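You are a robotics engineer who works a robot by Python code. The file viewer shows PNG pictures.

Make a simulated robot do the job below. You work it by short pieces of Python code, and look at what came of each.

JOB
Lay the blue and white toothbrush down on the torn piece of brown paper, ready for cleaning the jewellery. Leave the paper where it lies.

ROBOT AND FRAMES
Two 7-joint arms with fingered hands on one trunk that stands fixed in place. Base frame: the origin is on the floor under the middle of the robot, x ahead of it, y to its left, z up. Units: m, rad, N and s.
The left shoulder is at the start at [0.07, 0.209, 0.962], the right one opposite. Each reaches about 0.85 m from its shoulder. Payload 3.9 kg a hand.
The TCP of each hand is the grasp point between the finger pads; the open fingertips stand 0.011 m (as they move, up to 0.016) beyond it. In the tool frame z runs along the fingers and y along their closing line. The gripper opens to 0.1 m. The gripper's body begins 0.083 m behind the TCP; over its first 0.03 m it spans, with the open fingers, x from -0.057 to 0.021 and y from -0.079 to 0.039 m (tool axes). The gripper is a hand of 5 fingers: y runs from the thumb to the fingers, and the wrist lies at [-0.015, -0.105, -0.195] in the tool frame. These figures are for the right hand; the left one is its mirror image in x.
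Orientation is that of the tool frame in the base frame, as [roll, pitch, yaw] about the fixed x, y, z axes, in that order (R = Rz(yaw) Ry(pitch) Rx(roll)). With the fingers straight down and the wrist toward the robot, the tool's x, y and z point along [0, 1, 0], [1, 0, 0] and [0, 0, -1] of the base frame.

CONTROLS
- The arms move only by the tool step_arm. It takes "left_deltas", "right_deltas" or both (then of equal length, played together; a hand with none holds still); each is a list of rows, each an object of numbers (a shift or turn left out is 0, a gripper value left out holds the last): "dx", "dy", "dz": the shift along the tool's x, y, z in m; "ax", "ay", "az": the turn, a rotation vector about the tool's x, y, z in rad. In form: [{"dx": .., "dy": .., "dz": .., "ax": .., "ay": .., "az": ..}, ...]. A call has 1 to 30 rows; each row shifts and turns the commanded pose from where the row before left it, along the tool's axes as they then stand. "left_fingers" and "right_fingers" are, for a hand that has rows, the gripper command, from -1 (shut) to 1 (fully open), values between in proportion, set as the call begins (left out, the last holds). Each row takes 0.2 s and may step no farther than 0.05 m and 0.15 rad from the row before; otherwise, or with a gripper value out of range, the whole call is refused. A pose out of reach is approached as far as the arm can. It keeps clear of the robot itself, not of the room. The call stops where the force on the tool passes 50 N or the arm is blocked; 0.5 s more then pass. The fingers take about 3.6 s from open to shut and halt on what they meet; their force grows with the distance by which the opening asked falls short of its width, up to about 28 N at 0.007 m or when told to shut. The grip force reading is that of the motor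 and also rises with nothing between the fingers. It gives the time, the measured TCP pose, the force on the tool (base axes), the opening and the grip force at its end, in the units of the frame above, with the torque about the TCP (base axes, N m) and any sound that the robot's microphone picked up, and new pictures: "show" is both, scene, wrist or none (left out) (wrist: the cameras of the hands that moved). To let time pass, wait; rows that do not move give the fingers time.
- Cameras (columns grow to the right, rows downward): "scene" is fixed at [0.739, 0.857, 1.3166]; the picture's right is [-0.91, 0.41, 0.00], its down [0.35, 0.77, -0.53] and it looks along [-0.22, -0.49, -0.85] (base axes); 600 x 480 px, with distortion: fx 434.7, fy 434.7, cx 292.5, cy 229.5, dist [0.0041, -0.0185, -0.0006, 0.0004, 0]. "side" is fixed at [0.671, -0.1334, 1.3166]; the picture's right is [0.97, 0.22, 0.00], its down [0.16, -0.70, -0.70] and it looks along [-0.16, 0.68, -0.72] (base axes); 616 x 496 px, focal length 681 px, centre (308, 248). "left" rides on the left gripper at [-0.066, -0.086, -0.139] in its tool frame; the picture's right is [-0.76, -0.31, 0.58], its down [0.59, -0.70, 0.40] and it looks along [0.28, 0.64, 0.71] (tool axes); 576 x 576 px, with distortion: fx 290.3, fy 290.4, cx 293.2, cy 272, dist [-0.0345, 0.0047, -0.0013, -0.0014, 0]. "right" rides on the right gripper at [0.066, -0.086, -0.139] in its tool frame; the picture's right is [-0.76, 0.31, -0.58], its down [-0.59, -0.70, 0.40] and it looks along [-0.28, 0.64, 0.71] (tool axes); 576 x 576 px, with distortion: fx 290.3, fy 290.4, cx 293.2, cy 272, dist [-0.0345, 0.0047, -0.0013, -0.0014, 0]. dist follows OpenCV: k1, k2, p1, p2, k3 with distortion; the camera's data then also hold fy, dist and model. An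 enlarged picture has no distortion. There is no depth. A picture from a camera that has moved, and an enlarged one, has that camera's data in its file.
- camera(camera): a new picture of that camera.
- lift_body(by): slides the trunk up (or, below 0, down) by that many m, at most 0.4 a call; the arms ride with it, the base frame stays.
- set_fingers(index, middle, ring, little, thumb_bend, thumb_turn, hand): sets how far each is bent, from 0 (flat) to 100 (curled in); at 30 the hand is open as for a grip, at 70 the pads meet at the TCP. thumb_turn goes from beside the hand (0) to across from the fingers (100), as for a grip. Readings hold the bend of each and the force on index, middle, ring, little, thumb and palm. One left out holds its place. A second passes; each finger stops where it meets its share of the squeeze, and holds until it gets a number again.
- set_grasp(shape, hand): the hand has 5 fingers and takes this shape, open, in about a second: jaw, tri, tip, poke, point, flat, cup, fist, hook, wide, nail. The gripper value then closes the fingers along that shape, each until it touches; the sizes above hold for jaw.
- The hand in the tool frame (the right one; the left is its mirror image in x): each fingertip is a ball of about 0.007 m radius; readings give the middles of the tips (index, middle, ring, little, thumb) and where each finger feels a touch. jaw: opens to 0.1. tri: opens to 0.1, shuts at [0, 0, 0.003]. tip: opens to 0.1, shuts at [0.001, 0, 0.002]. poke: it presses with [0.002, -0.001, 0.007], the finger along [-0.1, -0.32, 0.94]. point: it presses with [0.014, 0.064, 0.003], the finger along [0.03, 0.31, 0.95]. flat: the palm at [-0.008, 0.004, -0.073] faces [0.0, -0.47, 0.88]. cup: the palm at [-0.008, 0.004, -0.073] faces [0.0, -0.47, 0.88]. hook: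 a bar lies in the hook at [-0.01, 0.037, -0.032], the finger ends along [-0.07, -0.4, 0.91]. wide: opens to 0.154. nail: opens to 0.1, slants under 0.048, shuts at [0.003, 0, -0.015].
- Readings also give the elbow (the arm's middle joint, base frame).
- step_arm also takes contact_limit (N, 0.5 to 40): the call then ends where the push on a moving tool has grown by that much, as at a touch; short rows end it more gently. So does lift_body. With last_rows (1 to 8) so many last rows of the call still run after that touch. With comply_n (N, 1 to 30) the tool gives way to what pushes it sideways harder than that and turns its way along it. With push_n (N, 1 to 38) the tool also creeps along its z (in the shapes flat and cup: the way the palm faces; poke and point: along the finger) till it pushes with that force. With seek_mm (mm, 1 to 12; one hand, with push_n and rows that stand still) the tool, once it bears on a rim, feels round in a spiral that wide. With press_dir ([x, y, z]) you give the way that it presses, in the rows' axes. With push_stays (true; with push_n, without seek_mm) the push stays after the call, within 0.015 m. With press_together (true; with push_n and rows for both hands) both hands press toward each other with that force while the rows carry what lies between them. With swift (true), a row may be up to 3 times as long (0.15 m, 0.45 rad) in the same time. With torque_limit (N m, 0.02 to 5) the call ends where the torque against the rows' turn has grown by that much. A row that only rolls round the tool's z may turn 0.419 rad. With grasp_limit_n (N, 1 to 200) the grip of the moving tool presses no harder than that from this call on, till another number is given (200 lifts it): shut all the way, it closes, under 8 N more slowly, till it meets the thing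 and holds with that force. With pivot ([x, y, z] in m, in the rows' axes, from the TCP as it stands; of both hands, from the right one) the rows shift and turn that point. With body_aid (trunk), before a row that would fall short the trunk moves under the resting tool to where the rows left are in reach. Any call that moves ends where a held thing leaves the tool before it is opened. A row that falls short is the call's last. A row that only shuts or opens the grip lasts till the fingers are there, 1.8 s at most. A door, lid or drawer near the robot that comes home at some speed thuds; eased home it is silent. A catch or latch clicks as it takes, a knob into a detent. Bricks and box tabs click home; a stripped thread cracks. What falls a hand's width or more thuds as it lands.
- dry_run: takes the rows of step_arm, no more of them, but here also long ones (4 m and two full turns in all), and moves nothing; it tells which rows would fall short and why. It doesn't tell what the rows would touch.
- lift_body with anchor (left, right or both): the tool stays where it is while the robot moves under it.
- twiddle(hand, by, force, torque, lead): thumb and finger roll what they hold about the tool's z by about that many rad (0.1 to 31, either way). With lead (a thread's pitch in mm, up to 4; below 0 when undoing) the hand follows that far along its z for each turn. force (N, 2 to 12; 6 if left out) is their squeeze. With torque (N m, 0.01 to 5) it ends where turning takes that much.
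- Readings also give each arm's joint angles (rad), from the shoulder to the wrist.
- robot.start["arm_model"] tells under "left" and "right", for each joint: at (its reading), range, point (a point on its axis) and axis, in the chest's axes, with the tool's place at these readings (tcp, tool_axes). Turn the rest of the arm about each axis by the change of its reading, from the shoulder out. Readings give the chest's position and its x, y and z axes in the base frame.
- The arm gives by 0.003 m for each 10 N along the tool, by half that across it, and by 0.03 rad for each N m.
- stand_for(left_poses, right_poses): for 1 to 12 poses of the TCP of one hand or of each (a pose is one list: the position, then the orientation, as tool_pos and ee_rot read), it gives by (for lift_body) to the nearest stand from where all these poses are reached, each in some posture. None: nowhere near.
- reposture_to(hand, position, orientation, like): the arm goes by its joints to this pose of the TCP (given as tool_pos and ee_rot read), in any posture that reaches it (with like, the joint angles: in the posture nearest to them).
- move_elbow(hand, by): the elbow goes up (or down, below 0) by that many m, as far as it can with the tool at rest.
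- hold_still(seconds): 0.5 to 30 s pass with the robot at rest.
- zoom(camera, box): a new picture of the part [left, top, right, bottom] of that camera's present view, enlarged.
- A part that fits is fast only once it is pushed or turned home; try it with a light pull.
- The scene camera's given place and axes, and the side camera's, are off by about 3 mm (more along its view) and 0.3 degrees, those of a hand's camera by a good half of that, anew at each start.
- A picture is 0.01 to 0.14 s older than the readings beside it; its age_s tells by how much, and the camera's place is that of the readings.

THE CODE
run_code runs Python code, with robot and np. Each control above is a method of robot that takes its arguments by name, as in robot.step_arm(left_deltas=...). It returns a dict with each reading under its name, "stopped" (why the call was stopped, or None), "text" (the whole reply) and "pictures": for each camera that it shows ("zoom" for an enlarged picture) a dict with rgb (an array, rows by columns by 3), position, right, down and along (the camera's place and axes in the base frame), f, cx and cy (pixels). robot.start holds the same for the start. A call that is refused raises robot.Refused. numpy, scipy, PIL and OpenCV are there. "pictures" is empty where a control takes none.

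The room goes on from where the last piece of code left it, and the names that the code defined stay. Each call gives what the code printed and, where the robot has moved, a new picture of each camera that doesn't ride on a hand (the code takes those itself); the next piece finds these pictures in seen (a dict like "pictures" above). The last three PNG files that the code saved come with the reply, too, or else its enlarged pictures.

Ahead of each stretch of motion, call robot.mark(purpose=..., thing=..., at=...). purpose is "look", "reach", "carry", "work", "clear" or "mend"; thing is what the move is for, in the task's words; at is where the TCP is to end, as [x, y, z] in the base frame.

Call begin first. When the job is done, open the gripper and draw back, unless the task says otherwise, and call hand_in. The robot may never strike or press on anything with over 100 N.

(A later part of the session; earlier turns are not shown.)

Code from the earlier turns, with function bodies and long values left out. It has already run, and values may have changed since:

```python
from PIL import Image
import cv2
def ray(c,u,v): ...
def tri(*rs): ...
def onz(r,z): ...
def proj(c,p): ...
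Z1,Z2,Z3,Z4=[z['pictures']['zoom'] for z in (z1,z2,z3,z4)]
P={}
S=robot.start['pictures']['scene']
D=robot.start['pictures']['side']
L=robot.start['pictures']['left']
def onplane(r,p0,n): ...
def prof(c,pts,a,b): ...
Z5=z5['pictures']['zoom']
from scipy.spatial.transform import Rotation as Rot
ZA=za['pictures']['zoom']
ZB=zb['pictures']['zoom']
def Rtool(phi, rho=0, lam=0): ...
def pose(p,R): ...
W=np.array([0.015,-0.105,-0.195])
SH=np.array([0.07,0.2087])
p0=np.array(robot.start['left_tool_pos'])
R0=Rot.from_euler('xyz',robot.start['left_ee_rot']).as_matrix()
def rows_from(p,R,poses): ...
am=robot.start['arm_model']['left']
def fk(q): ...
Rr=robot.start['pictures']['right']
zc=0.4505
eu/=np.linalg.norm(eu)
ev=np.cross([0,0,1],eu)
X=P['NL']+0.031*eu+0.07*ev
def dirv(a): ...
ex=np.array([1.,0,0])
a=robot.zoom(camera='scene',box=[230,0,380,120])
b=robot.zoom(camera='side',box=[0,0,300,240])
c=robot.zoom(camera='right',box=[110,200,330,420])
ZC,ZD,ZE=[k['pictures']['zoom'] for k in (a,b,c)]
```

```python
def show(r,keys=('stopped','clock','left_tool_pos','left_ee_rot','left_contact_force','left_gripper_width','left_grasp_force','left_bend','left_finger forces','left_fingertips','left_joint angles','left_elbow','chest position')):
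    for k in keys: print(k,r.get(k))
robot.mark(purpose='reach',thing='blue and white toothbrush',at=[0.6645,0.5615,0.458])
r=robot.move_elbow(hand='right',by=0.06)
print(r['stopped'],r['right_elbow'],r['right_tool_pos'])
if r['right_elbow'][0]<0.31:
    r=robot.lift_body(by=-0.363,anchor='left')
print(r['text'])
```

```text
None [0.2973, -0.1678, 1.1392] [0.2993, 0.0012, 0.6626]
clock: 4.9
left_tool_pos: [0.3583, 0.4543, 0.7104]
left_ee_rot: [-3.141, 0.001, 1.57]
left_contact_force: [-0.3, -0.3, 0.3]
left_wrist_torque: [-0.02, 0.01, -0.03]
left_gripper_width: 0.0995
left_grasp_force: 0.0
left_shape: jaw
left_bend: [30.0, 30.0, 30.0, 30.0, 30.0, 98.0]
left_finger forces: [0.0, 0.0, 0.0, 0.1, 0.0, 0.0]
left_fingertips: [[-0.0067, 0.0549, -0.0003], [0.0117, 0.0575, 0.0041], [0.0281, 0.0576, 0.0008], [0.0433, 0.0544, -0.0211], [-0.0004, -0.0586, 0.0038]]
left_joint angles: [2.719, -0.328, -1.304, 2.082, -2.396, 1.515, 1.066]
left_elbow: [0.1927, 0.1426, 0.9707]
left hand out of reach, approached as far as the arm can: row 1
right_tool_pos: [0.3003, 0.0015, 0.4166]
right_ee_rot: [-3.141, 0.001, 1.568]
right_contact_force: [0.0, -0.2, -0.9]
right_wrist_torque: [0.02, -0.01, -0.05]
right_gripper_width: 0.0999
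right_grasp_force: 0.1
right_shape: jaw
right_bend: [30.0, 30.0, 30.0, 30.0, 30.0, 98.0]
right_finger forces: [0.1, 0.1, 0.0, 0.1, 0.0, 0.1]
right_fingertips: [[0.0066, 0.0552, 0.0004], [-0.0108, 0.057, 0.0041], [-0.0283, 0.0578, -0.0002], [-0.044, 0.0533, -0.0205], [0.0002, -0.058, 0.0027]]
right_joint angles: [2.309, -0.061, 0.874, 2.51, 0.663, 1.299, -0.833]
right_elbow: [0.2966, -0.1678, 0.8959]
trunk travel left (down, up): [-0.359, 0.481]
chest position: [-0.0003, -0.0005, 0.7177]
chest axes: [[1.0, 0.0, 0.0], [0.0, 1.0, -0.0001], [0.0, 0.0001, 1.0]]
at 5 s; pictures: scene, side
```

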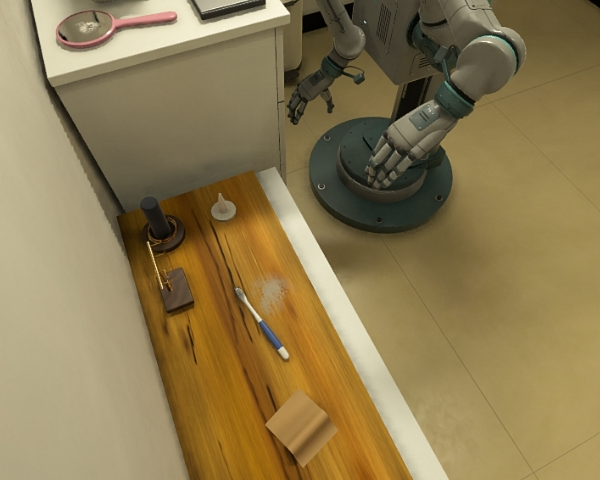

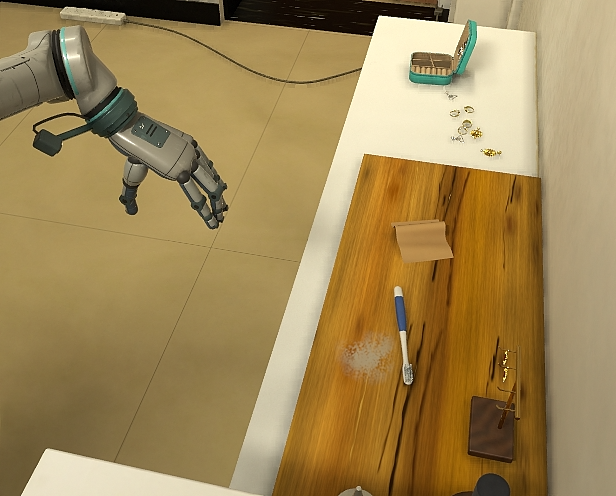

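```python
def cur(r): return np.array(r['left_tool_pos']),Rot.from_euler('xyz',r['left_ee_rot']).as_matrix()
def interp(p,R,q,Q,n,ease=True):
    a=Rot.from_matrix(R.T@Q).as_rotvec();out=[]
    for i in range(1,n+1):
        t=i/n
        if ease: t=0.5-0.5*np.cos(np.pi*t)
        out.append((p+(np.array(q)-p)*t,R@Rot.from_rotvec(a*t).as_matrix()))
    return out
pc,Rc=cur(r)
by=0.118;up=np.array([0,0,by])
BUTT=np.array([0.649,0.6324,0.4505]);HEAD=np.array([0.6899,0.4447,0.4505]);ax=(HEAD-BUTT)/np.linalg.norm(HEAD-BUTT)
phi0=np.degrees(np.arctan2(-ax[1],-ax[0]));print(phi0,np.linalg.norm(HEAD-BUTT))
g=BUTT+0.07*ax;g[2]=0.458;print(g)
Rg=Rtool(phi0,2,-4)
for phi,rho in [(130,29),(130,31),(130,33),(135,31)]:
    G=X-0.017*dirv(phi);G[2]=0.47
    Rp=Rtool(phi,rho,-14);T=G-Rp@[0,0,0.006]
    w=T+Rp@W
    seq=interp(pc,Rc,g+up+[0,0,0.04],Rg,14)+[(g+up,Rg),(g+up+[0,0,0.04],Rg),(T+up+[0,0,0.03],Rp),(T+up,Rp)]
    d=robot.dry_run(left_deltas=rows_from(pc,Rc,seq))
    print(phi,rho,w,round(np.linalg.norm(w-[0.07,0.2087,0.6]),4),d['text'])
```

```text
102.29265118387742 0.19210439870029
[0.6639 0.564  0.458 ]
130 29 [0.5334 0.6204 0.5948] 0.6199 every row is in reach
left fingertips at the last pose, as now bent (base frame): [[0.712, 0.772, 0.617], [0.704, 0.787, 0.619], [0.693, 0.798, 0.627], [0.675, 0.798, 0.647], [0.624, 0.725, 0.563]]
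130 31 [0.5291 0.6189 0.5883] 0.6158 every row is in reach
left fingertips at the last pose, as now bent (base frame): [[0.711, 0.771, 0.619], [0.703, 0.786, 0.621], [0.692, 0.797, 0.629], [0.674, 0.796, 0.648], [0.625, 0.725, 0.561]]
130 33 [0.525  0.6176 0.5817] 0.612 every row is in reach
left fingertips at the last pose, as now bent (base frame): [[0.71, 0.77, 0.62], [0.702, 0.785, 0.622], [0.691, 0.796, 0.63], [0.673, 0.795, 0.649], [0.625, 0.726, 0.56]]
135 31 [0.5425 0.6083 0.5883] 0.6189 every row is in reach
left fingertips at the last pose, as now bent (base frame): [[0.71, 0.775, 0.619], [0.701, 0.79, 0.621], [0.689, 0.8, 0.629], [0.672, 0.798, 0.648], [0.628, 0.723, 0.561]]
at 5 s; pictures: scene, side
```

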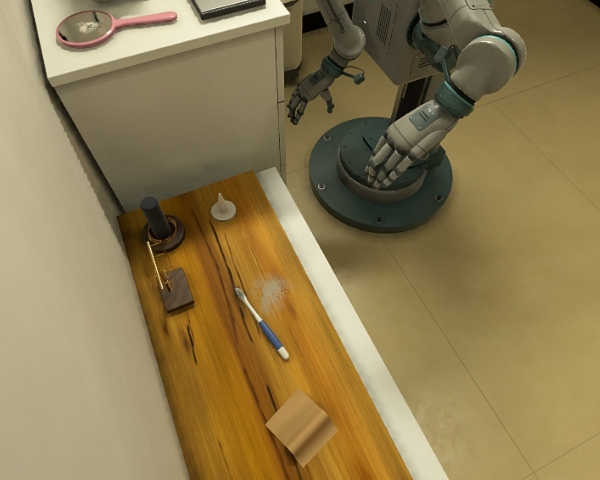

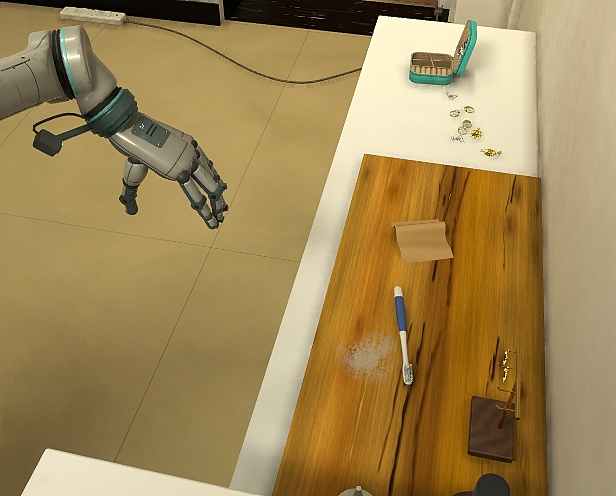

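```python
robot.mark(purpose='reach',thing='blue and white toothbrush',at=[float(v) for v in g])
r=robot.set_grasp(shape='tri',hand='left')
print(r['left_fingertips'],r['left_bend'])
pc,Rc=cur(r)
r=robot.step_arm(left_deltas=rows_from(pc,Rc,interp(pc,Rc,g+up+[0,0,0.04],Rg,13)),left_fingers=-0.36)
show(r)
pc,Rc=cur(r)
if r['stopped'] is None and np.linalg.norm(pc-(g+up+[0,0,0.04]))<0.01:
    r=robot.lift_body(by=-0.118)
    show(r);print(r['right_elbow'],r['right_contact_force'])
H1=robot.camera(camera='left')['pictures']['left']
Image.fromarray(H1['rgb']).resize((1152,1152),Image.LANCZOS).save('h1.png')
print(proj(H1,g),proj(H1,BUTT),proj(H1,HEAD))
```

```text
[[-0.0075, 0.0546, -0.0003], [0.0094, 0.0575, 0.0035], [0.0244, -0.0161, -0.0358], [0.0343, -0.0147, -0.0428], [-0.0004, -0.0586, 0.0038]] [31.0, 30.0, 91.0, 91.0, 29.0, 98.0]
stopped None
clock 8.8
left_tool_pos [0.664, 0.562, 0.6147]
left_ee_rot [3.111, -0.073, 1.781]
left_contact_force [0.3, -0.1, -0.4]
left_gripper_width 0.0313
left_grasp_force 0.1
left_bend [57.0, 57.0, 94.0, 96.0, 57.0, 100.0]
left_finger forces [0.1, 0.0, 0.0, 0.0, 0.0, 0.1]
left_fingertips [[-0.0092, 0.0236, 0.0044], [0.0091, 0.023, 0.004], [0.0238, -0.0173, -0.0411], [0.0327, -0.0153, -0.0485], [0.0, -0.0239, 0.0033]]
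left_joint angles [1.922, 0.161, -1.253, 0.85, -1.937, 1.189, 1.913]
left_elbow [0.3378, 0.2824, 0.8049]
chest position [-0.0003, -0.0005, 0.7178]
stopped None
clock 10.9
left_tool_pos [0.6641, 0.5639, 0.4978]
left_ee_rot [3.107, -0.07, 1.782]
left_contact_force [-0.4, 0.3, -0.4]
left_gripper_width 0.0313
left_grasp_force 0.0
left_bend [57.0, 57.0, 94.0, 96.0, 57.0, 100.0]
left_finger forces [0.0, 0.1, 0.0, 0.0, 0.1, 0.0]
left_fingertips [[-0.0092, 0.0236, 0.0044], [0.0091, 0.023, 0.004], [0.0238, -0.0173, -0.0411], [0.0327, -0.0153, -0.0485], [0.0, -0.0239, 0.0033]]
left_joint angles [1.934, 0.166, -1.23, 0.848, -1.957, 1.175, 1.916]
left_elbow [0.3335, 0.2842, 0.6877]
chest position [0.0004, 0.0001, 0.5998]
[0.2944, -0.165, 0.7791] [-0.4, -0.3, -1.3]
[335.1085 345.654 ] [272.5549 395.1689] [502.8038 232.7662]
at 11 s; pictures: scene, side, h1.png
```

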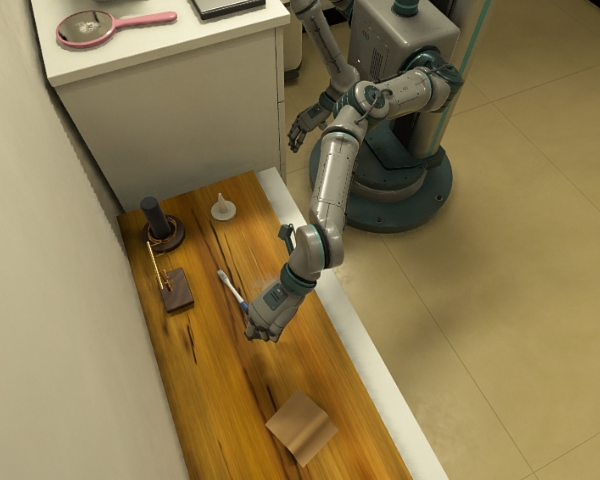

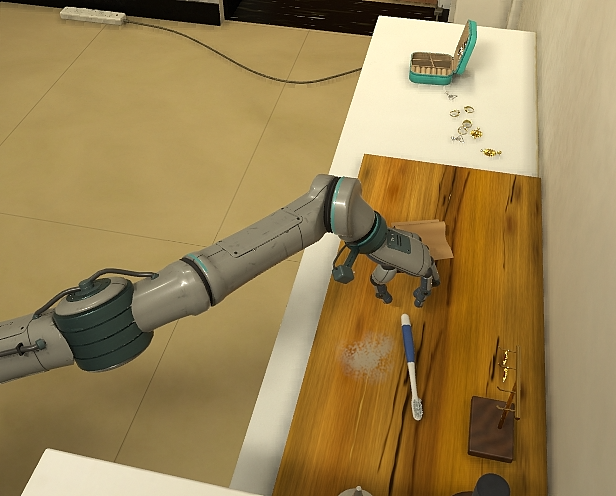

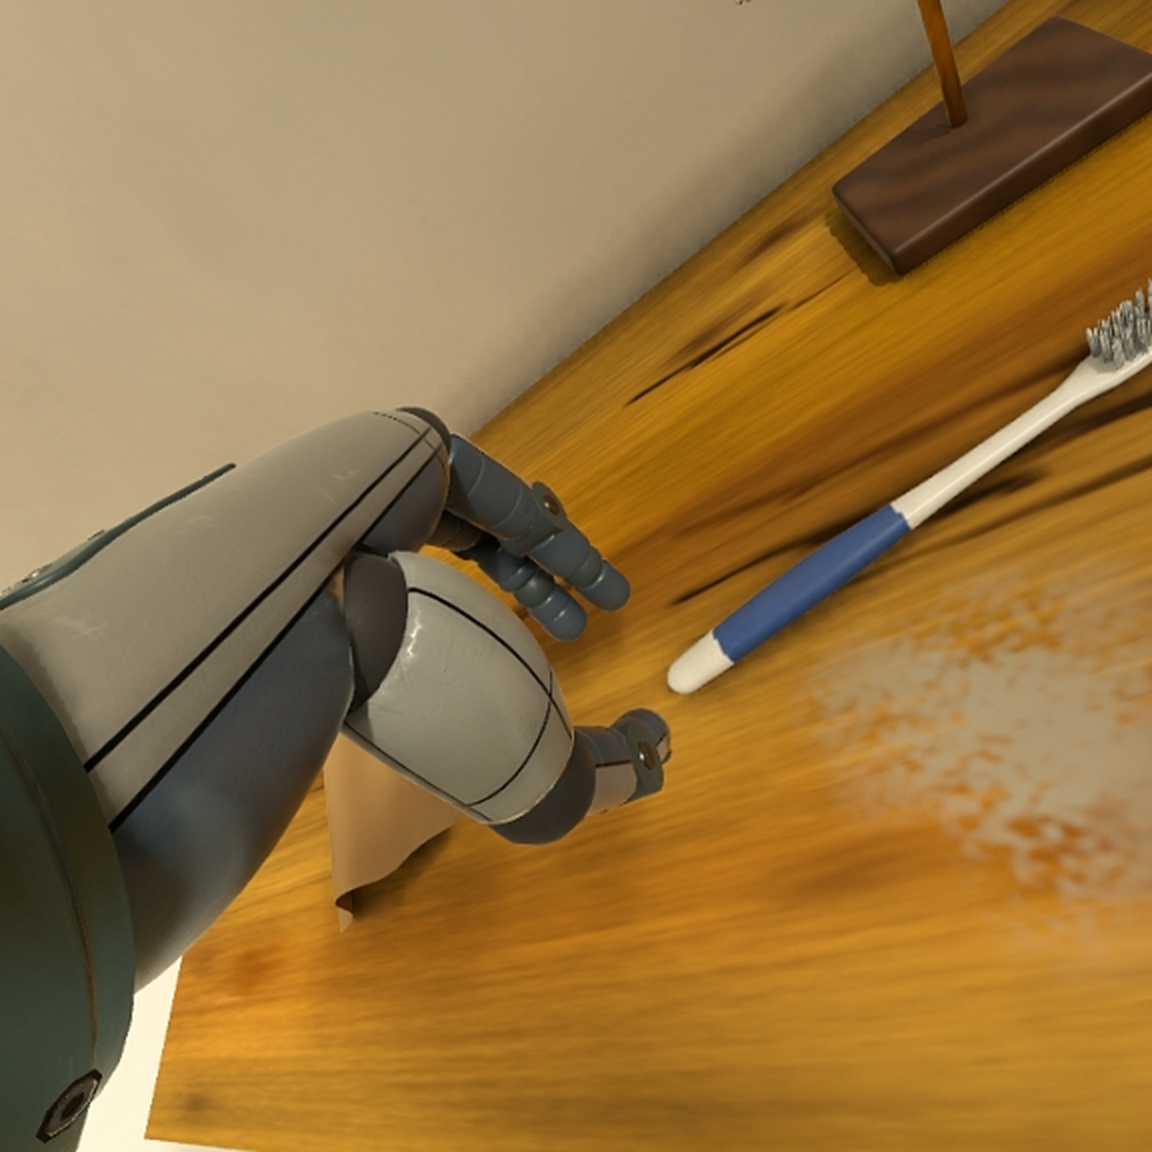

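```python
a=robot.zoom(camera='scene',box=[195,255,285,335]);b=robot.zoom(camera='side',box=[350,305,475,430]);c=robot.zoom(camera='left',box=[316,120,576,380])
Y1,Y2,Y3=[k['pictures']['zoom'] for k in (a,b,c)]
for n,k in zip('123',(Y1,Y2,Y3)): Image.fromarray(k['rgb']).resize((k['rgb'].shape[1]*2,k['rgb'].shape[0]*2),Image.LANCZOS).save('y%s.png'%n)
print(c.get('clock'),c['text'][:300])
```

```text
None 2.12 times; it has an f, cx and cy of its own
at 11 s; pictures: y1.png, y2.png, y3.png
```

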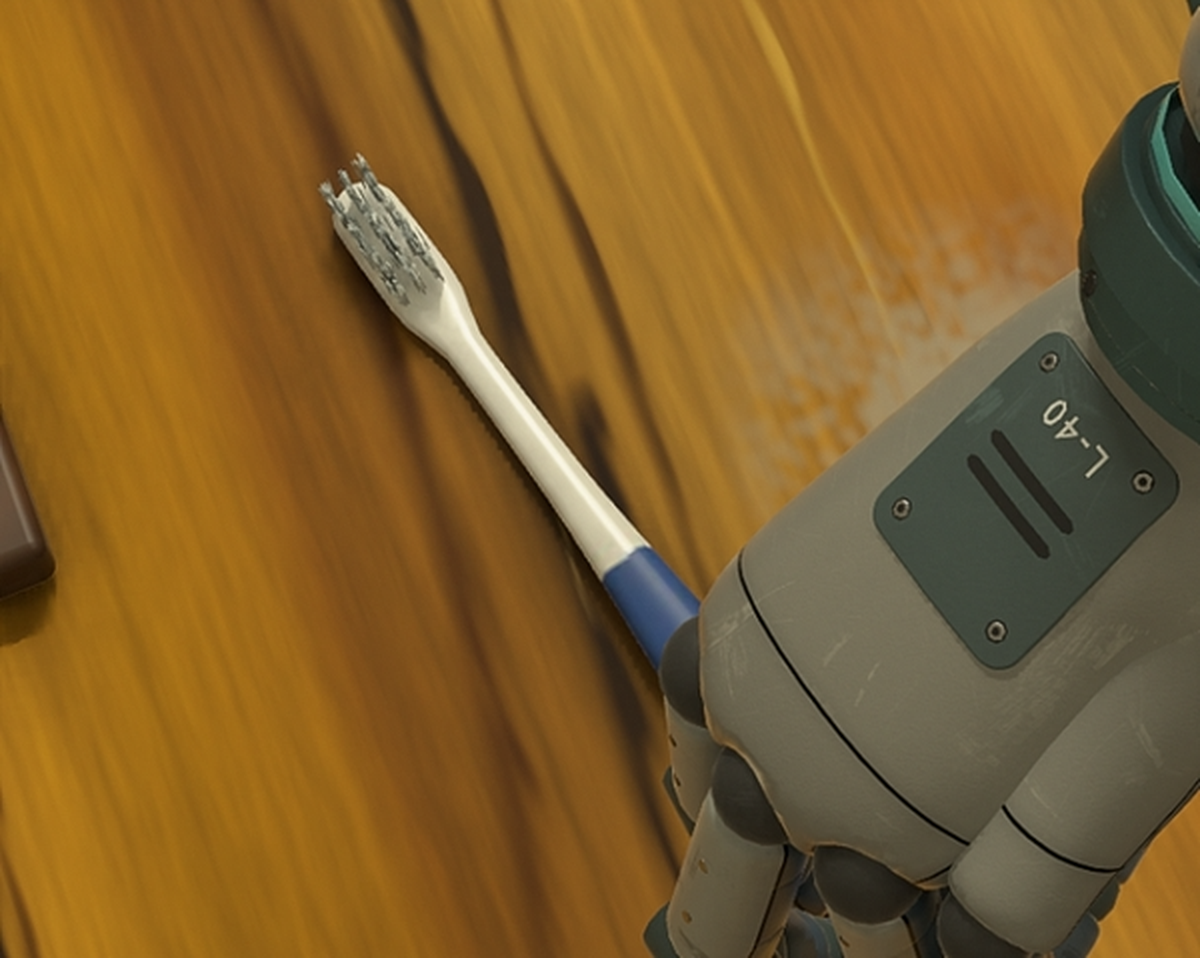

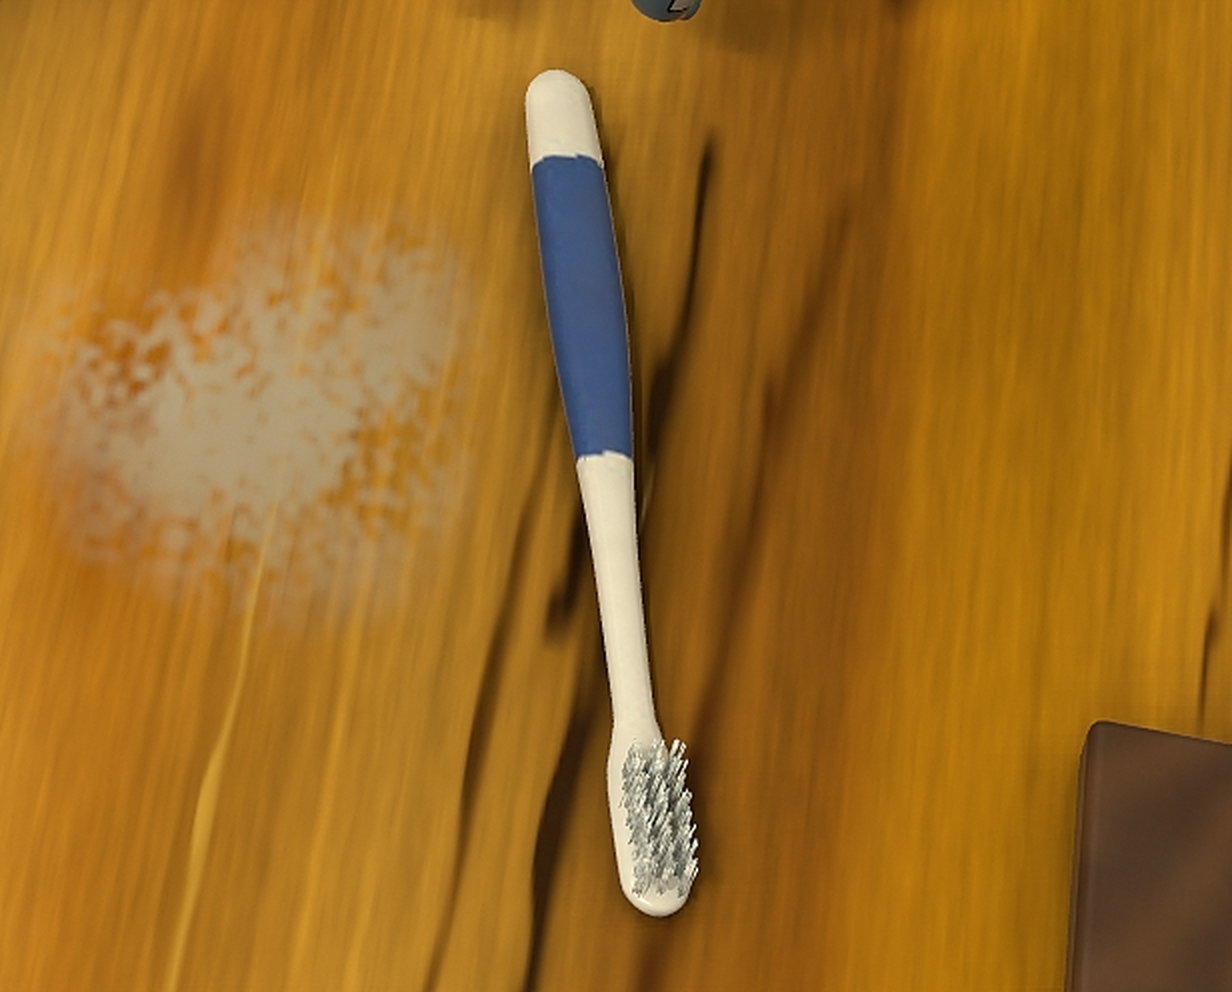

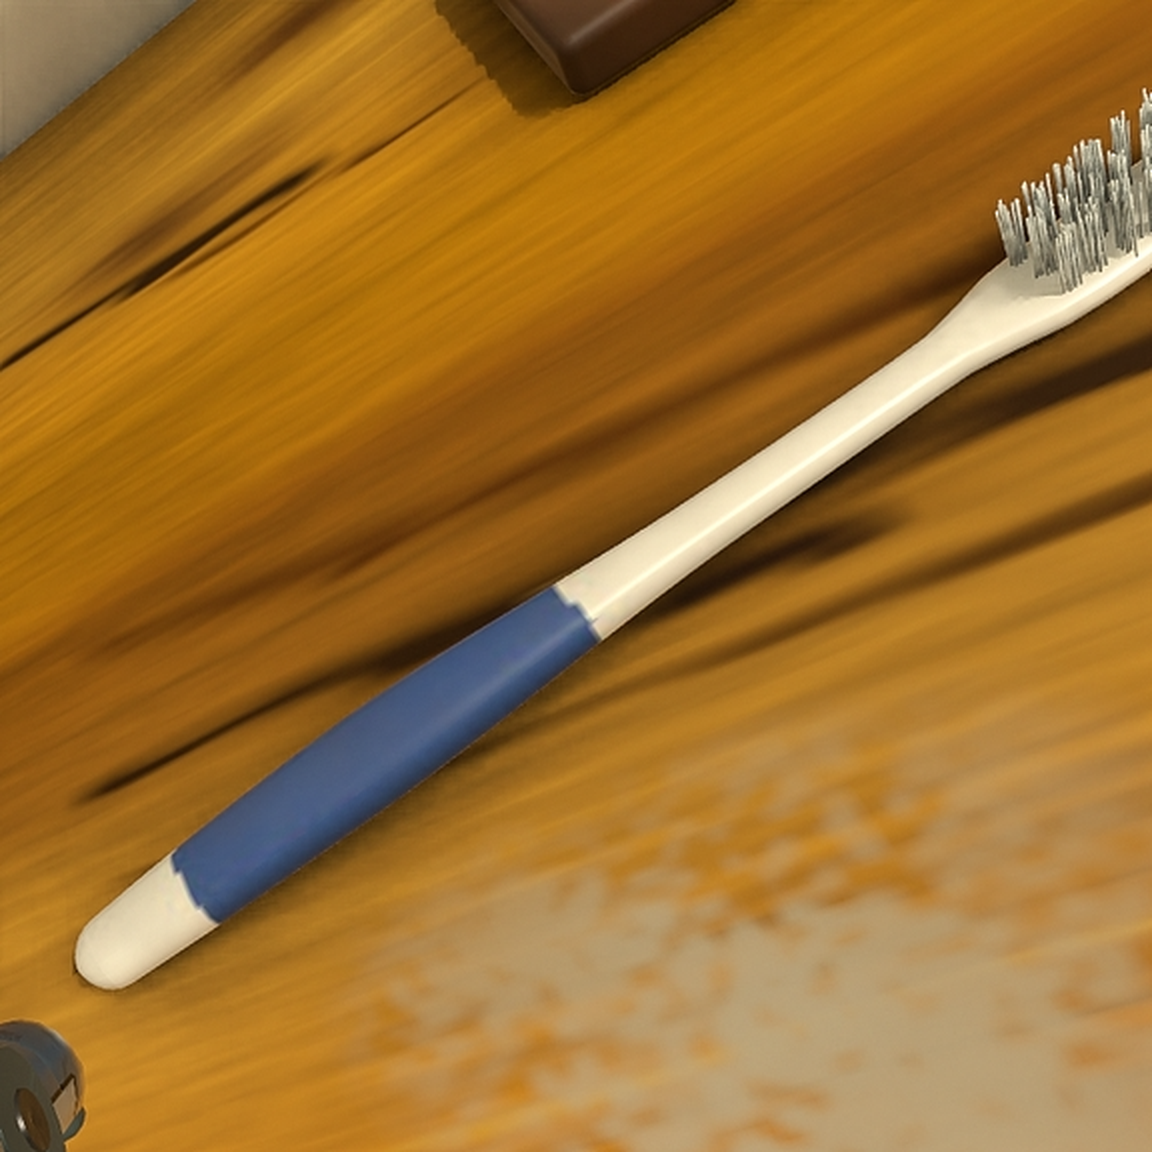

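```python
h=lambda c,u,v: ray(c,u/2-0.25,v/2-0.25)
print('blue neck top',tri(h(Y1,622,560),h(Y2,606,453),h(Y3,567,598)))
print('butt ball',tri(h(Y2,558,100),h(Y3,112,954)))
print('stand corner top',tri(h(Y2,1096,724),h(Y3,572,38),h(Y1,42,552)))
# board features
print('mark tip',tri(h(Y2,712,135),h(Y3,75,803),ray(Z1,238,323)))
print('knot',tri(h(Y2,553,640),h(Y3,905,520),h(Y1,580,385)))
print('board far corner',tri(h(H1,146,1138),ray(D,363,154)))
print('paper FL',tri(h(H1,343,932),ray(Z3,475,239),ray(Z4,136,153)))
for zc_ in (0.449,0.4505,0.452):
    print(zc_,'side',[onz(h(Y2,*p),zc_).round(4).tolist() for p in [(555,69),(567,170),(587,310),(606,465),(660,915)]])
    print(zc_,'hand',[onz(h(Y3,*p),zc_).round(4).tolist() for p in [(112,954),(197,889),(388,751),(580,611),(942,362)]])
    print(zc_,'scene',[onz(h(Y1,*p),zc_).round(4).tolist() for p in [(627,566),(349,180)]])
a=robot.zoom(camera='left',box=[135,360,255,480]);Y4=a['pictures']['zoom']
Image.fromarray(Y4['rgb']).resize((1152,1152),Image.LANCZOS).save('y4.png')
a=robot.zoom(camera='left',box=[235,270,365,400]);Y5=a['pictures']['zoom']
pc,Rc=cur(r)
im=cv2.resize(Y5['rgb'],(1152,1152))
for t in r['left_fingertips']:
    q=proj(Y5,pc+Rc@t)*2;cv2.circle(im,(int(q[0]),int(q[1])),5,(255,0,0),-1)
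Image.fromarray(im).save('y5.png')
a=robot.zoom(camera='side',box=[360,250,460,330]);Y6=a['pictures']['zoom']
im=cv2.resize(Y6['rgb'],None,fx=2,fy=2)
for t in r['left_fingertips']:
    q=proj(Y6,pc+Rc@t)*2;cv2.circle(im,(int(q[0]),int(q[1])),5,(255,0,0),-1)
Image.fromarray(im).save('y6.png')
```

```text
blue neck top (array([0.6895, 0.4796, 0.4555]), [np.float64(0.0034282748161707146), np.float64(0.0018678548935544593), np.float64(0.00434842967636431)])
butt ball (array([0.6692, 0.5607, 0.4567]), [np.float64(0.002741155441268377), np.float64(0.002741155441268266)])
stand corner top (array([0.7825, 0.4373, 0.4596]), [np.float64(0.0026173463333258352), np.float64(0.004796308839081019), np.float64(0.0038541925051347715)])
mark tip (array([0.7017, 0.5683, 0.4449]), [np.float64(0.0024913085293501477), np.float64(0.004042781579449905), np.float64(0.0024911511866767206)])
knot (array([0.6839, 0.4413, 0.4477]), [np.float64(0.002472534919421249), np.float64(0.003981749899743668), np.float64(0.003194107775276787)])
board far corner (array([0.533 , 0.9836, 0.4419]), [np.float64(0.0017553656341520554), np.float64(0.0017553656341522921)])
paper FL (array([0.6166, 0.7881, 0.4429]), [np.float64(0.0031605212195611005), np.float64(0.0020330897329230027), np.float64(0.002180153869449744)])
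0.449 side [[0.6689, 0.578, 0.449], [0.6745, 0.5527, 0.449], [0.6827, 0.5191, 0.449], [0.6908, 0.4835, 0.449], [0.7119, 0.3892, 0.449]]
0.449 hand [[0.6706, 0.562, 0.449], [0.6752, 0.544, 0.449], [0.6834, 0.5075, 0.449], [0.6909, 0.4748, 0.449], [0.701, 0.4235, 0.449]]
0.449 scene [[0.6874, 0.4817, 0.449], [0.7074, 0.3884, 0.449]]
0.4505 side [[0.6689, 0.5767, 0.4505], [0.6745, 0.5515, 0.4505], [0.6827, 0.518, 0.4505], [0.6907, 0.4825, 0.4505], [0.7118, 0.3883, 0.4505]]
0.4505 hand [[0.6699, 0.5612, 0.4505], [0.6745, 0.5434, 0.4505], [0.6827, 0.5072, 0.4505], [0.6901, 0.4748, 0.4505], [0.7001, 0.4239, 0.4505]]
0.4505 scene [[0.6875, 0.4823, 0.4505], [0.7074, 0.3892, 0.4505]]
0.452 side [[0.6689, 0.5755, 0.452], [0.6745, 0.5503, 0.452], [0.6827, 0.5169, 0.452], [0.6907, 0.4814, 0.452], [0.7117, 0.3874, 0.452]]
0.452 hand [[0.6693, 0.5605, 0.452], [0.6738, 0.5428, 0.452], [0.6819, 0.5069, 0.452], [0.6893, 0.4748, 0.452], [0.6992, 0.4243, 0.452]]
0.452 scene [[0.6876, 0.483, 0.452], [0.7075, 0.39, 0.452]]
at 11 s; pictures: y4.png, y5.png, y6.png
```

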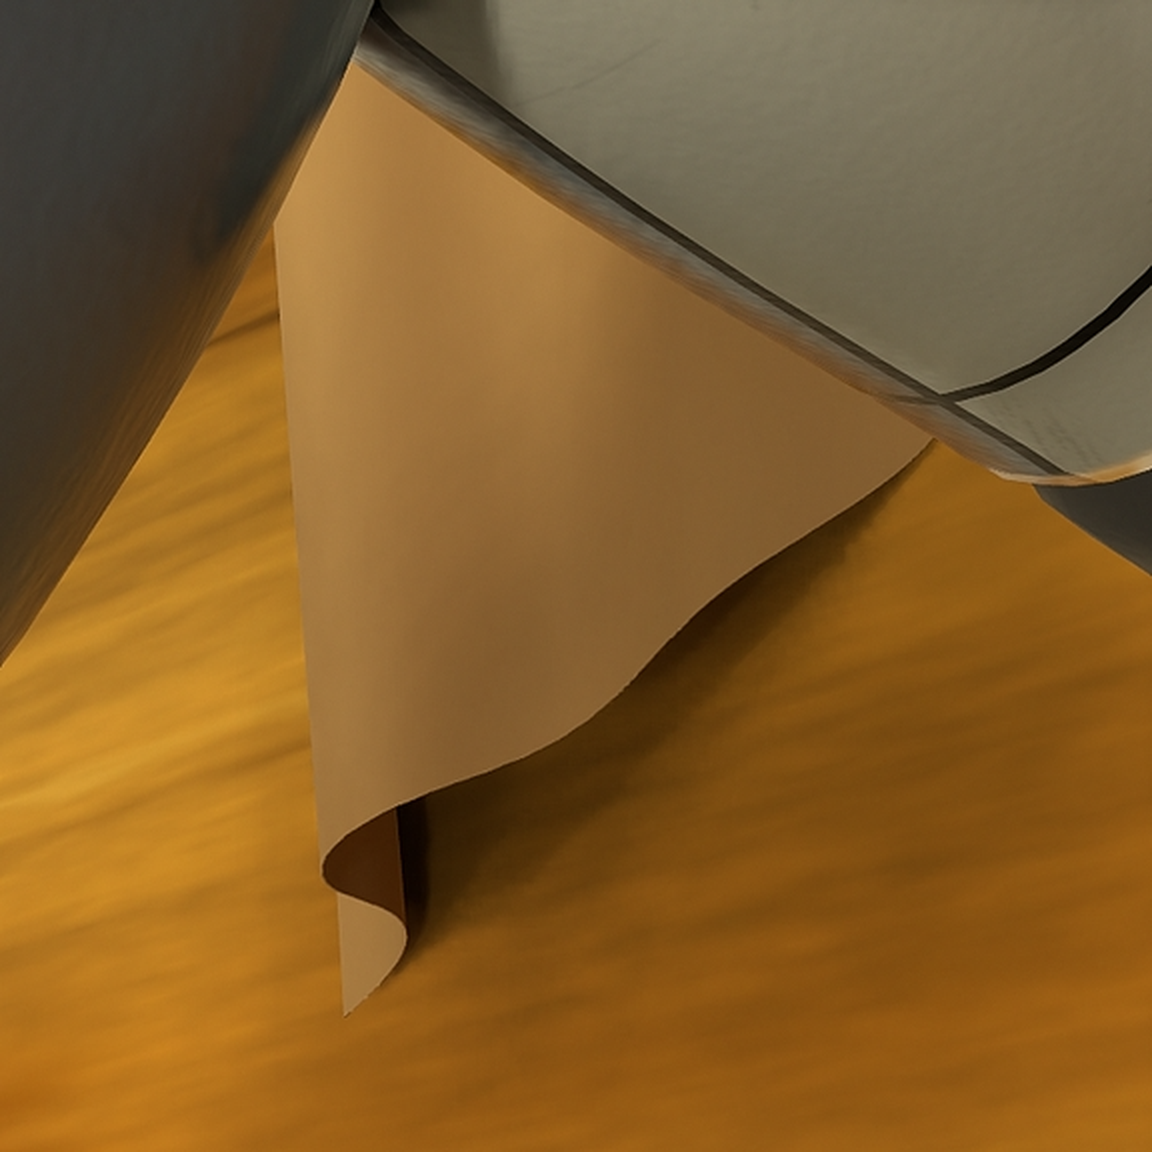

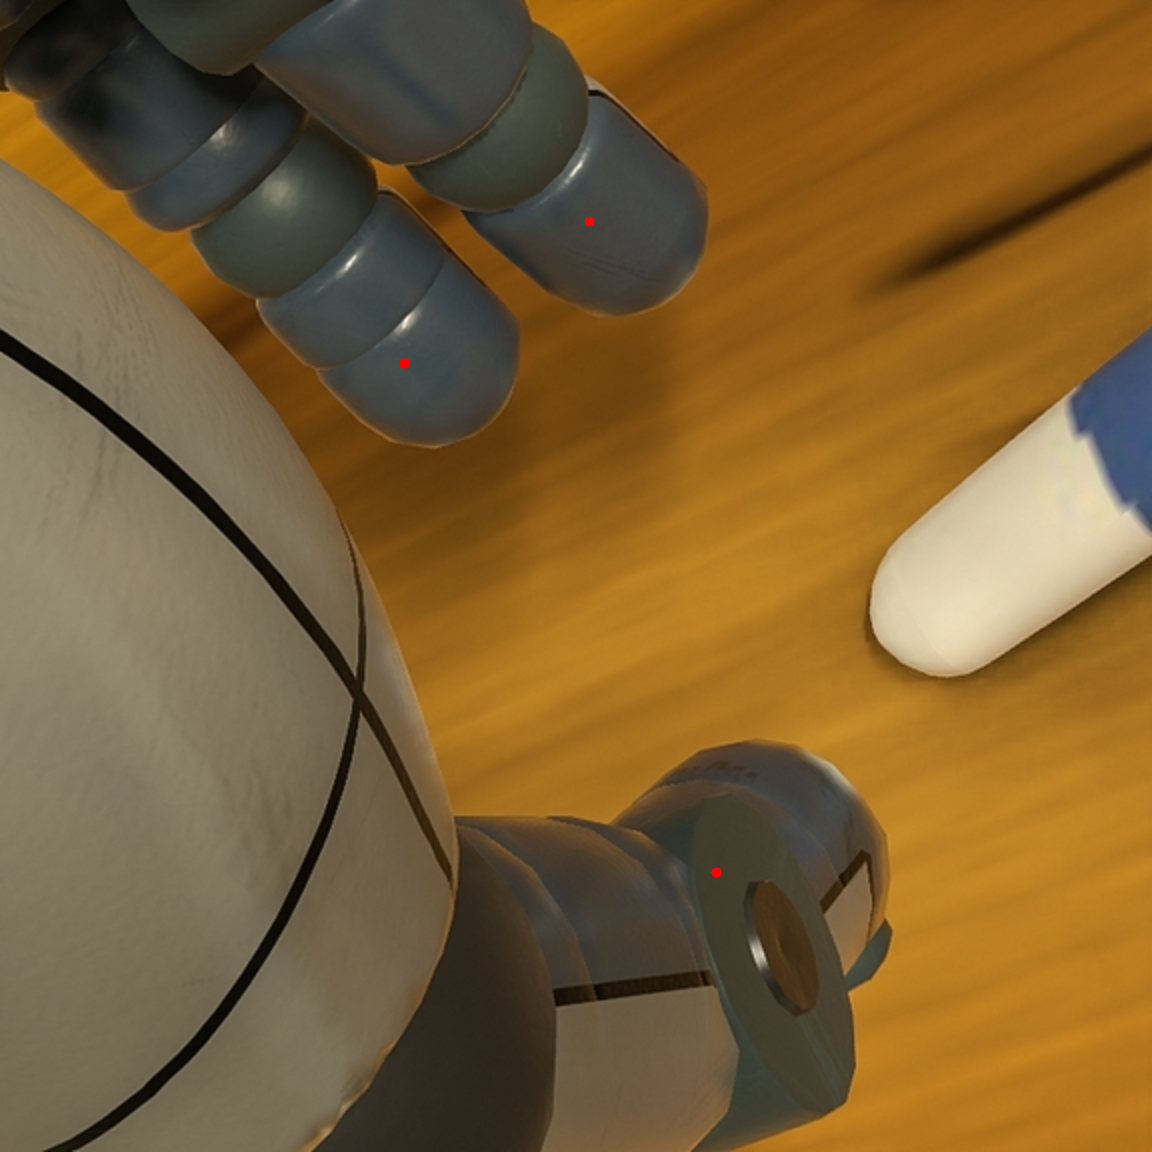

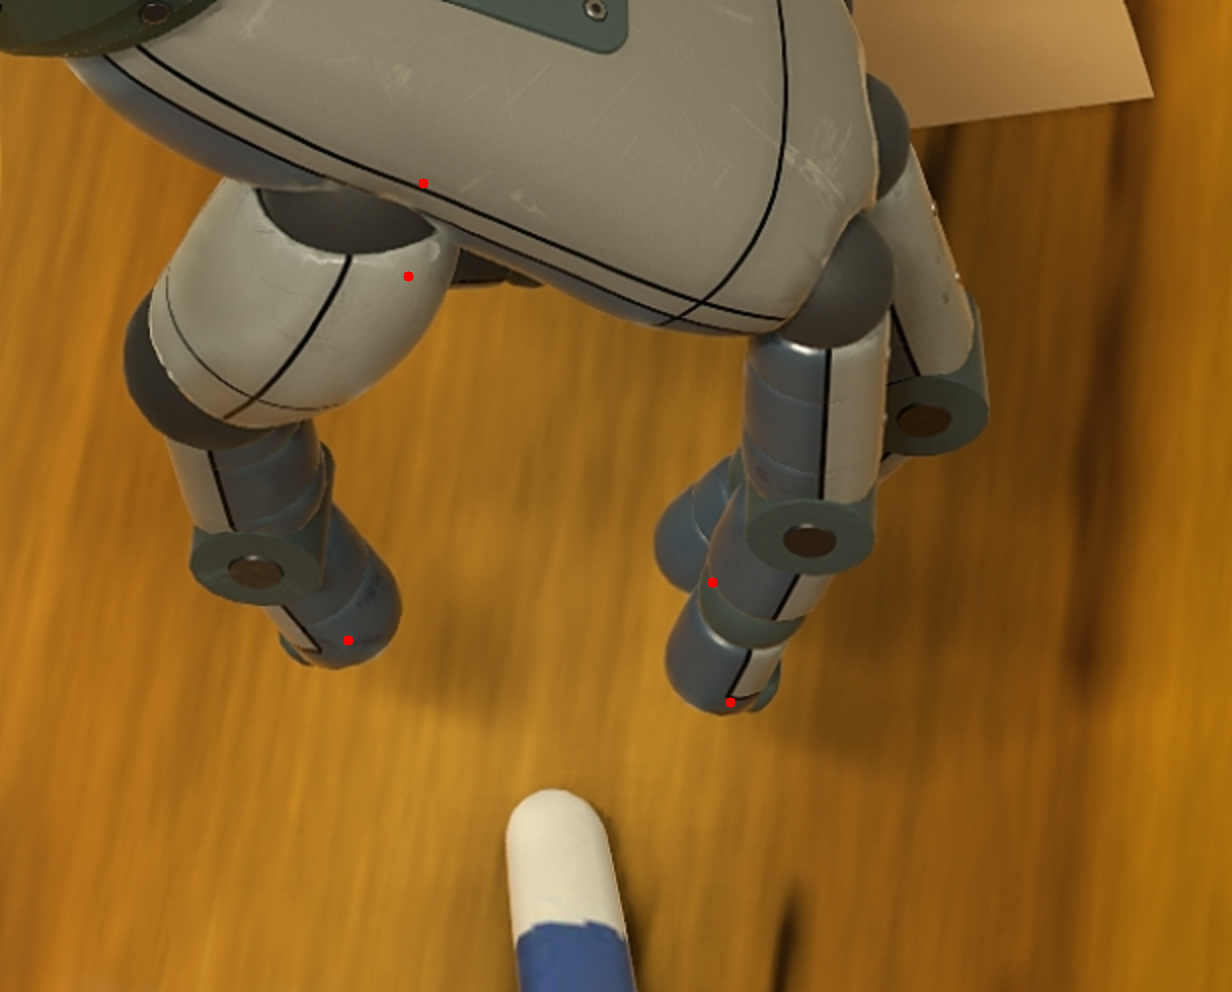

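```python
from scipy.optimize import least_squares
hh=lambda u,v:(u/2-0.25,v/2-0.25)
grp={}
def reg(c,n): grp[id(c)]=n;return c
for c in (S,Z1,Z3,ZA,Y1): reg(c,0)
for c in (D,Z2,Z4,ZB,Y2,Y6,ZD): reg(c,1)
for c in (L,Z5,H1,Y3,Y4,Y5): reg(c,2)
def corr(c,x=None,n=None):
    x=CAL if x is None else x
    n=grp[id(c)] if n is None else n
    e=x[6*n:6*n+6];M=np.c_[c['right'],c['down'],c['along']]
    M2=M@Rot.from_rotvec(e[3:]).as_matrix()
    d=dict(c);d['position']=c['position']+M@e[:3];d['right'],d['down'],d['along']=M2.T
    return d
tips=[pc+Rc@t for t in r['left_fingertips']]
tips0=[p0+R0@t for t in robot.start['left_fingertips']]
known=[(Y6,hh(338,604),tips[4]),(Y6,hh(722,659),tips[0]),(Y6,hh(708,538),tips[1]),(Y5,hh(612,219),tips[0]),(Y5,hh(430,358),tips[1]),(Y5,hh(765,863),tips[4]),
       (ZD,(271,431),tips0[4]),(ZD,(436,461),tips0[0])]
feat={'neck':[(Y1,hh(622,560)),(Y2,hh(606,453)),(Y3,hh(567,598))],
'mark':[(Y2,hh(712,135)),(Y3,hh(75,803)),(Z1,(238,323))],
'knot':[(Y2,hh(553,640)),(Y3,hh(905,520)),(Y1,hh(580,385))],
'corner':[(H1,hh(146,1138)),(D,(363,154))],
'c2':[(S,(253,171)),(L,(538,150))],'c3':[(S,(118,216)),(L,(401,80))],
'FL':[(Y4,hh(344,1018)),(Z3,(475,239)),(Z4,(136,153))],
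'NL':[(Z3,(283,39)),(Z4,(208,377))],'NR':[(Z3,(123,213)),(Z4,(483,344))],'FR':[(Z3,(304,420)),(Z4,(400,134))]}
names=list(feat)
def res(x):
    out=[]
    for n,(sp,sr) in enumerate([(0.003,0.005),(0.003,0.005),(0.0018,0.003)]):
        out+=list(x[6*n:6*n+3]/np.array([sp,sp,sp*1.5]))+list(x[6*n+3:6*n+6]/sr)
    zb=x[18]
    for c,uv,p in known:
        o,d=ray(corr(c,x),*uv);out+=list(np.cross(p-o,d)/0.0007)
    for i,n in enumerate(names):
        p=x[19+3*i:22+3*i];s=0.0015 if n in('mark','knot','corner','c2','c3') else 0.0005
        for c,uv in feat[n]:
            o,d=ray(corr(c,x),*uv);out+=list(np.cross(p-o,d)/s)
        if n in('mark','knot','corner','c2','c3'): out.append((p[2]-zb)/0.0003)
    return np.array(out)
x0=np.r_[np.zeros(18),0.443,np.concatenate([tri(*[ray(c,*uv) for c,uv in feat[n]])[0] for n in names])]
sol=least_squares(res,x0);CAL=sol.x[:18]
print(CAL.reshape(3,6),'board',sol.x[18],'cost',sol.cost,np.abs(sol.fun).max())
F={n:sol.x[19+3*i:22+3*i] for i,n in enumerate(names)}
for n in F: print(n,F[n])
print('butt ball',tri(h(corr(Y2),558,100),h(corr(Y3),112,954)))
for zc_ in (0.446,0.448,0.450):
    print(zc_,'side',[onz(h(corr(Y2),*p),zc_).round(4).tolist() for p in [(555,69),(567,170),(587,310),(606,465),(660,915)]])
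    print(zc_,'hand',[onz(h(corr(Y3),*p),zc_).round(4).tolist() for p in [(112,954),(197,889),(388,751),(580,611),(942,362)]])
    print(zc_,'scene',[onz(h(corr(Y1),*p),zc_).round(4).tolist() for p in [(627,566),(349,180)]])
print('left edge, hand');prof(corr(Y4),[hh(*p) for p in [(933,441),(860,500),(780,551),(700,610),(625,688),(560,738),(480,775),(400,806),(345,838),(323,872),(340,892),(385,910),(407,940),(385,982)]],F['NL'].copy(),F['FL'].copy())
print('left edge side');prof(corr(Z4),[(208,377),(197,340),(187,297),(176,268),(169,245),(166,215),(163,185),(158,170),(152,176),(147,181),(141,170)],F['NL'].copy(),F['FL'].copy())
```

```text
[[-0.0019 -0.0005  0.0013  0.0015 -0.0038 -0.0001]
 [-0.0009  0.0034 -0.0032 -0.0012  0.0013  0.0001]
 [-0.0019  0.001   0.0016  0.0018  0.0007 -0.0027]] board 0.4440369640823712 cost 8.57237061632486 1.6500537468578023
neck [0.6922 0.4776 0.4529]
mark [0.7038 0.5661 0.444 ]
knot [0.6868 0.4389 0.444 ]
corner [0.5353 0.9741 0.444 ]
c2 [0.5373 0.1444 0.444 ]
c3 [0.8868 0.1424 0.444 ]
FL [0.6183 0.7836 0.4442]
NL [0.6551 0.6861 0.4446]
NR [0.7386 0.7197 0.4449]
FR [0.7041 0.8122 0.4442]
butt ball (array([0.6722, 0.5654, 0.4469]), [np.float64(0.00014246303565926074), np.float64(0.00014246303565903988)])
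0.446 side [[0.6707, 0.5741, 0.446], [0.6763, 0.5488, 0.446], [0.6845, 0.5152, 0.446], [0.6925, 0.4796, 0.446], [0.7136, 0.385, 0.446]]
0.446 hand [[0.6725, 0.5657, 0.446], [0.6772, 0.5474, 0.446], [0.6857, 0.5104, 0.446], [0.6934, 0.4772, 0.446], [0.7037, 0.425, 0.446]]
0.446 scene [[0.6914, 0.4761, 0.446], [0.7116, 0.3824, 0.446]]
0.448 side [[0.6707, 0.5725, 0.448], [0.6763, 0.5472, 0.448], [0.6845, 0.5137, 0.448], [0.6925, 0.4781, 0.448], [0.7135, 0.3838, 0.448]]
0.448 hand [[0.6717, 0.5647, 0.448], [0.6763, 0.5466, 0.448], [0.6847, 0.5099, 0.448], [0.6923, 0.4771, 0.448], [0.7025, 0.4255, 0.448]]
0.448 scene [[0.6915, 0.477, 0.448], [0.7116, 0.3835, 0.448]]
0.45 side [[0.6707, 0.5709, 0.45], [0.6763, 0.5457, 0.45], [0.6844, 0.5122, 0.45], [0.6924, 0.4767, 0.45], [0.7135, 0.3826, 0.45]]
0.45 hand [[0.6708, 0.5636, 0.45], [0.6754, 0.5458, 0.45], [0.6837, 0.5095, 0.45], [0.6912, 0.4771, 0.45], [0.7013, 0.426, 0.45]]
0.45 scene [[0.6916, 0.4779, 0.45], [0.7117, 0.3846, 0.45]]
left edge, hand
(466.25, 220.25) [0.6536 0.69   0.4439] 0.0041
(429.75, 249.75) [0.6502 0.699  0.4454] 0.0138
(389.75, 275.25) [0.6472 0.707  0.4486] 0.0223
(349.75, 304.75) [0.6437 0.7162 0.4509] 0.0321
(312.25, 343.75) [0.6391 0.7284 0.4505] 0.0452
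(279.75, 368.75) [0.6361 0.7363 0.4522] 0.0537
(239.75, 387.25) [0.6339 0.7421 0.4571] 0.0599
(199.75, 402.75) [0.6321 0.7469 0.4626] 0.0649
(172.25, 418.75) [0.6303 0.7519 0.4651] 0.0703
(161.25, 435.75) [0.6282 0.7574 0.4638] 0.0762
(169.75, 445.75) [0.6268 0.7609 0.4597] 0.08
(192.25, 454.75) [0.6255 0.7645 0.4525] 0.0838
(203.25, 469.75) [0.6234 0.7702 0.4462] 0.0898
(192.25, 490.75) [0.6205 0.7778 0.4437] 0.0979
left edge side
(208, 377) [0.6551 0.6861 0.4447] -0.0001
(197, 340) [0.6496 0.7005 0.4455] 0.0154
(187, 297) [0.6441 0.7151 0.4493] 0.031
(176, 268) [0.6389 0.729  0.4476] 0.0458
(169, 245) [0.6353 0.7386 0.4479] 0.0561
(166, 215) [0.6328 0.7453 0.4547] 0.0632
(163, 185) [0.6302 0.752  0.4614] 0.0704
(158, 170) [0.6277 0.7587 0.4613] 0.0776
(152, 176) [0.6257 0.7639 0.4532] 0.0832
(147, 181) [0.6241 0.7683 0.4464] 0.0878
(141, 170) [0.6212 0.7758 0.4438] 0.0958
at 11 s; pictures: none, as the robot has not moved
```

```python
BUTT=np.array([0.671,0.572,0.448]);HEAD=np.array([0.7125,0.3836,0.448]);ax=(HEAD-BUTT)/np.linalg.norm(HEAD-BUTT)
phi0=np.degrees(np.arctan2(-ax[1],-ax[0]))
g=BUTT+0.072*ax;g[2]=0.4545;Rg=Rtool(phi0,0,0);print(phi0,g)
def bez(p,R,ctrl,Q,n):
    from math import comb
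    pts=[p]+[np.array(c) for c in ctrl];m=len(pts)-1;a=Rot.from_matrix(R.T@Q).as_rotvec();out=[]
    for i in range(1,n+1):
        t=0.5-0.5*np.cos(np.pi*i/n)
        out.append((sum(comb(m,k)*t**k*(1-t)**(m-k)*pts[k] for k in range(m+1)),R@Rot.from_rotvec(a*t).as_matrix()))
    return out
robot.mark(purpose='reach',thing='blue and white toothbrush',at=[float(v) for v in g])
pc,Rc=cur(r)
path=bez(pc,Rc,[g+[0,0,0.04],g+[0,0,0.008]],Rg,8)
r=robot.step_arm(left_deltas=rows_from(pc,Rc,path),left_fingers=-0.46)
show(r)
def look(box=[235,230,405,400],side=None,scene=None,tag='a'):
    out={}
    for cam,b,n in (('left',box,2),('side',side,1),('scene',scene,0)):
        if b is None: continue
        c=robot.zoom(camera=cam,box=b)['pictures']['zoom'];out[cam]=corr(c,n=n)
        Image.fromarray(cv2.resize(c['rgb'],None,fx=2,fy=2,interpolation=cv2.INTER_CUBIC)).save(tag+'_'+cam+'.png')
    return out
V=look(side=[360,300,460,380])
```

```text
102.42250170699805 [0.6865 0.5017 0.4545]
stopped None
clock 12.9
left_tool_pos [0.6868, 0.5019, 0.4603]
left_ee_rot [3.137, -0.002, 1.788]
left_contact_force [-0.6, -0.3, 0.2]
left_gripper_width 0.0274
left_grasp_force 0.0
left_bend [59.0, 59.0, 94.0, 96.0, 59.0, 100.0]
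left_finger forces [0.0, 0.0, 0.0, 0.0, 0.0, 0.1]
left_fingertips [[-0.0091, 0.0213, 0.004], [0.0085, 0.0198, 0.004], [0.0238, -0.0173, -0.0411], [0.0327, -0.0153, -0.0485], [0.0003, -0.0211, 0.003]]
left_joint angles [1.883, 0.045, -1.192, 0.922, -1.908, 1.147, 2.0]
left_elbow [0.3471, 0.2479, 0.6774]
chest position [0.0004, 0.0002, 0.5998]
at 13 s; pictures: scene, side, a_left.png, a_side.png
```

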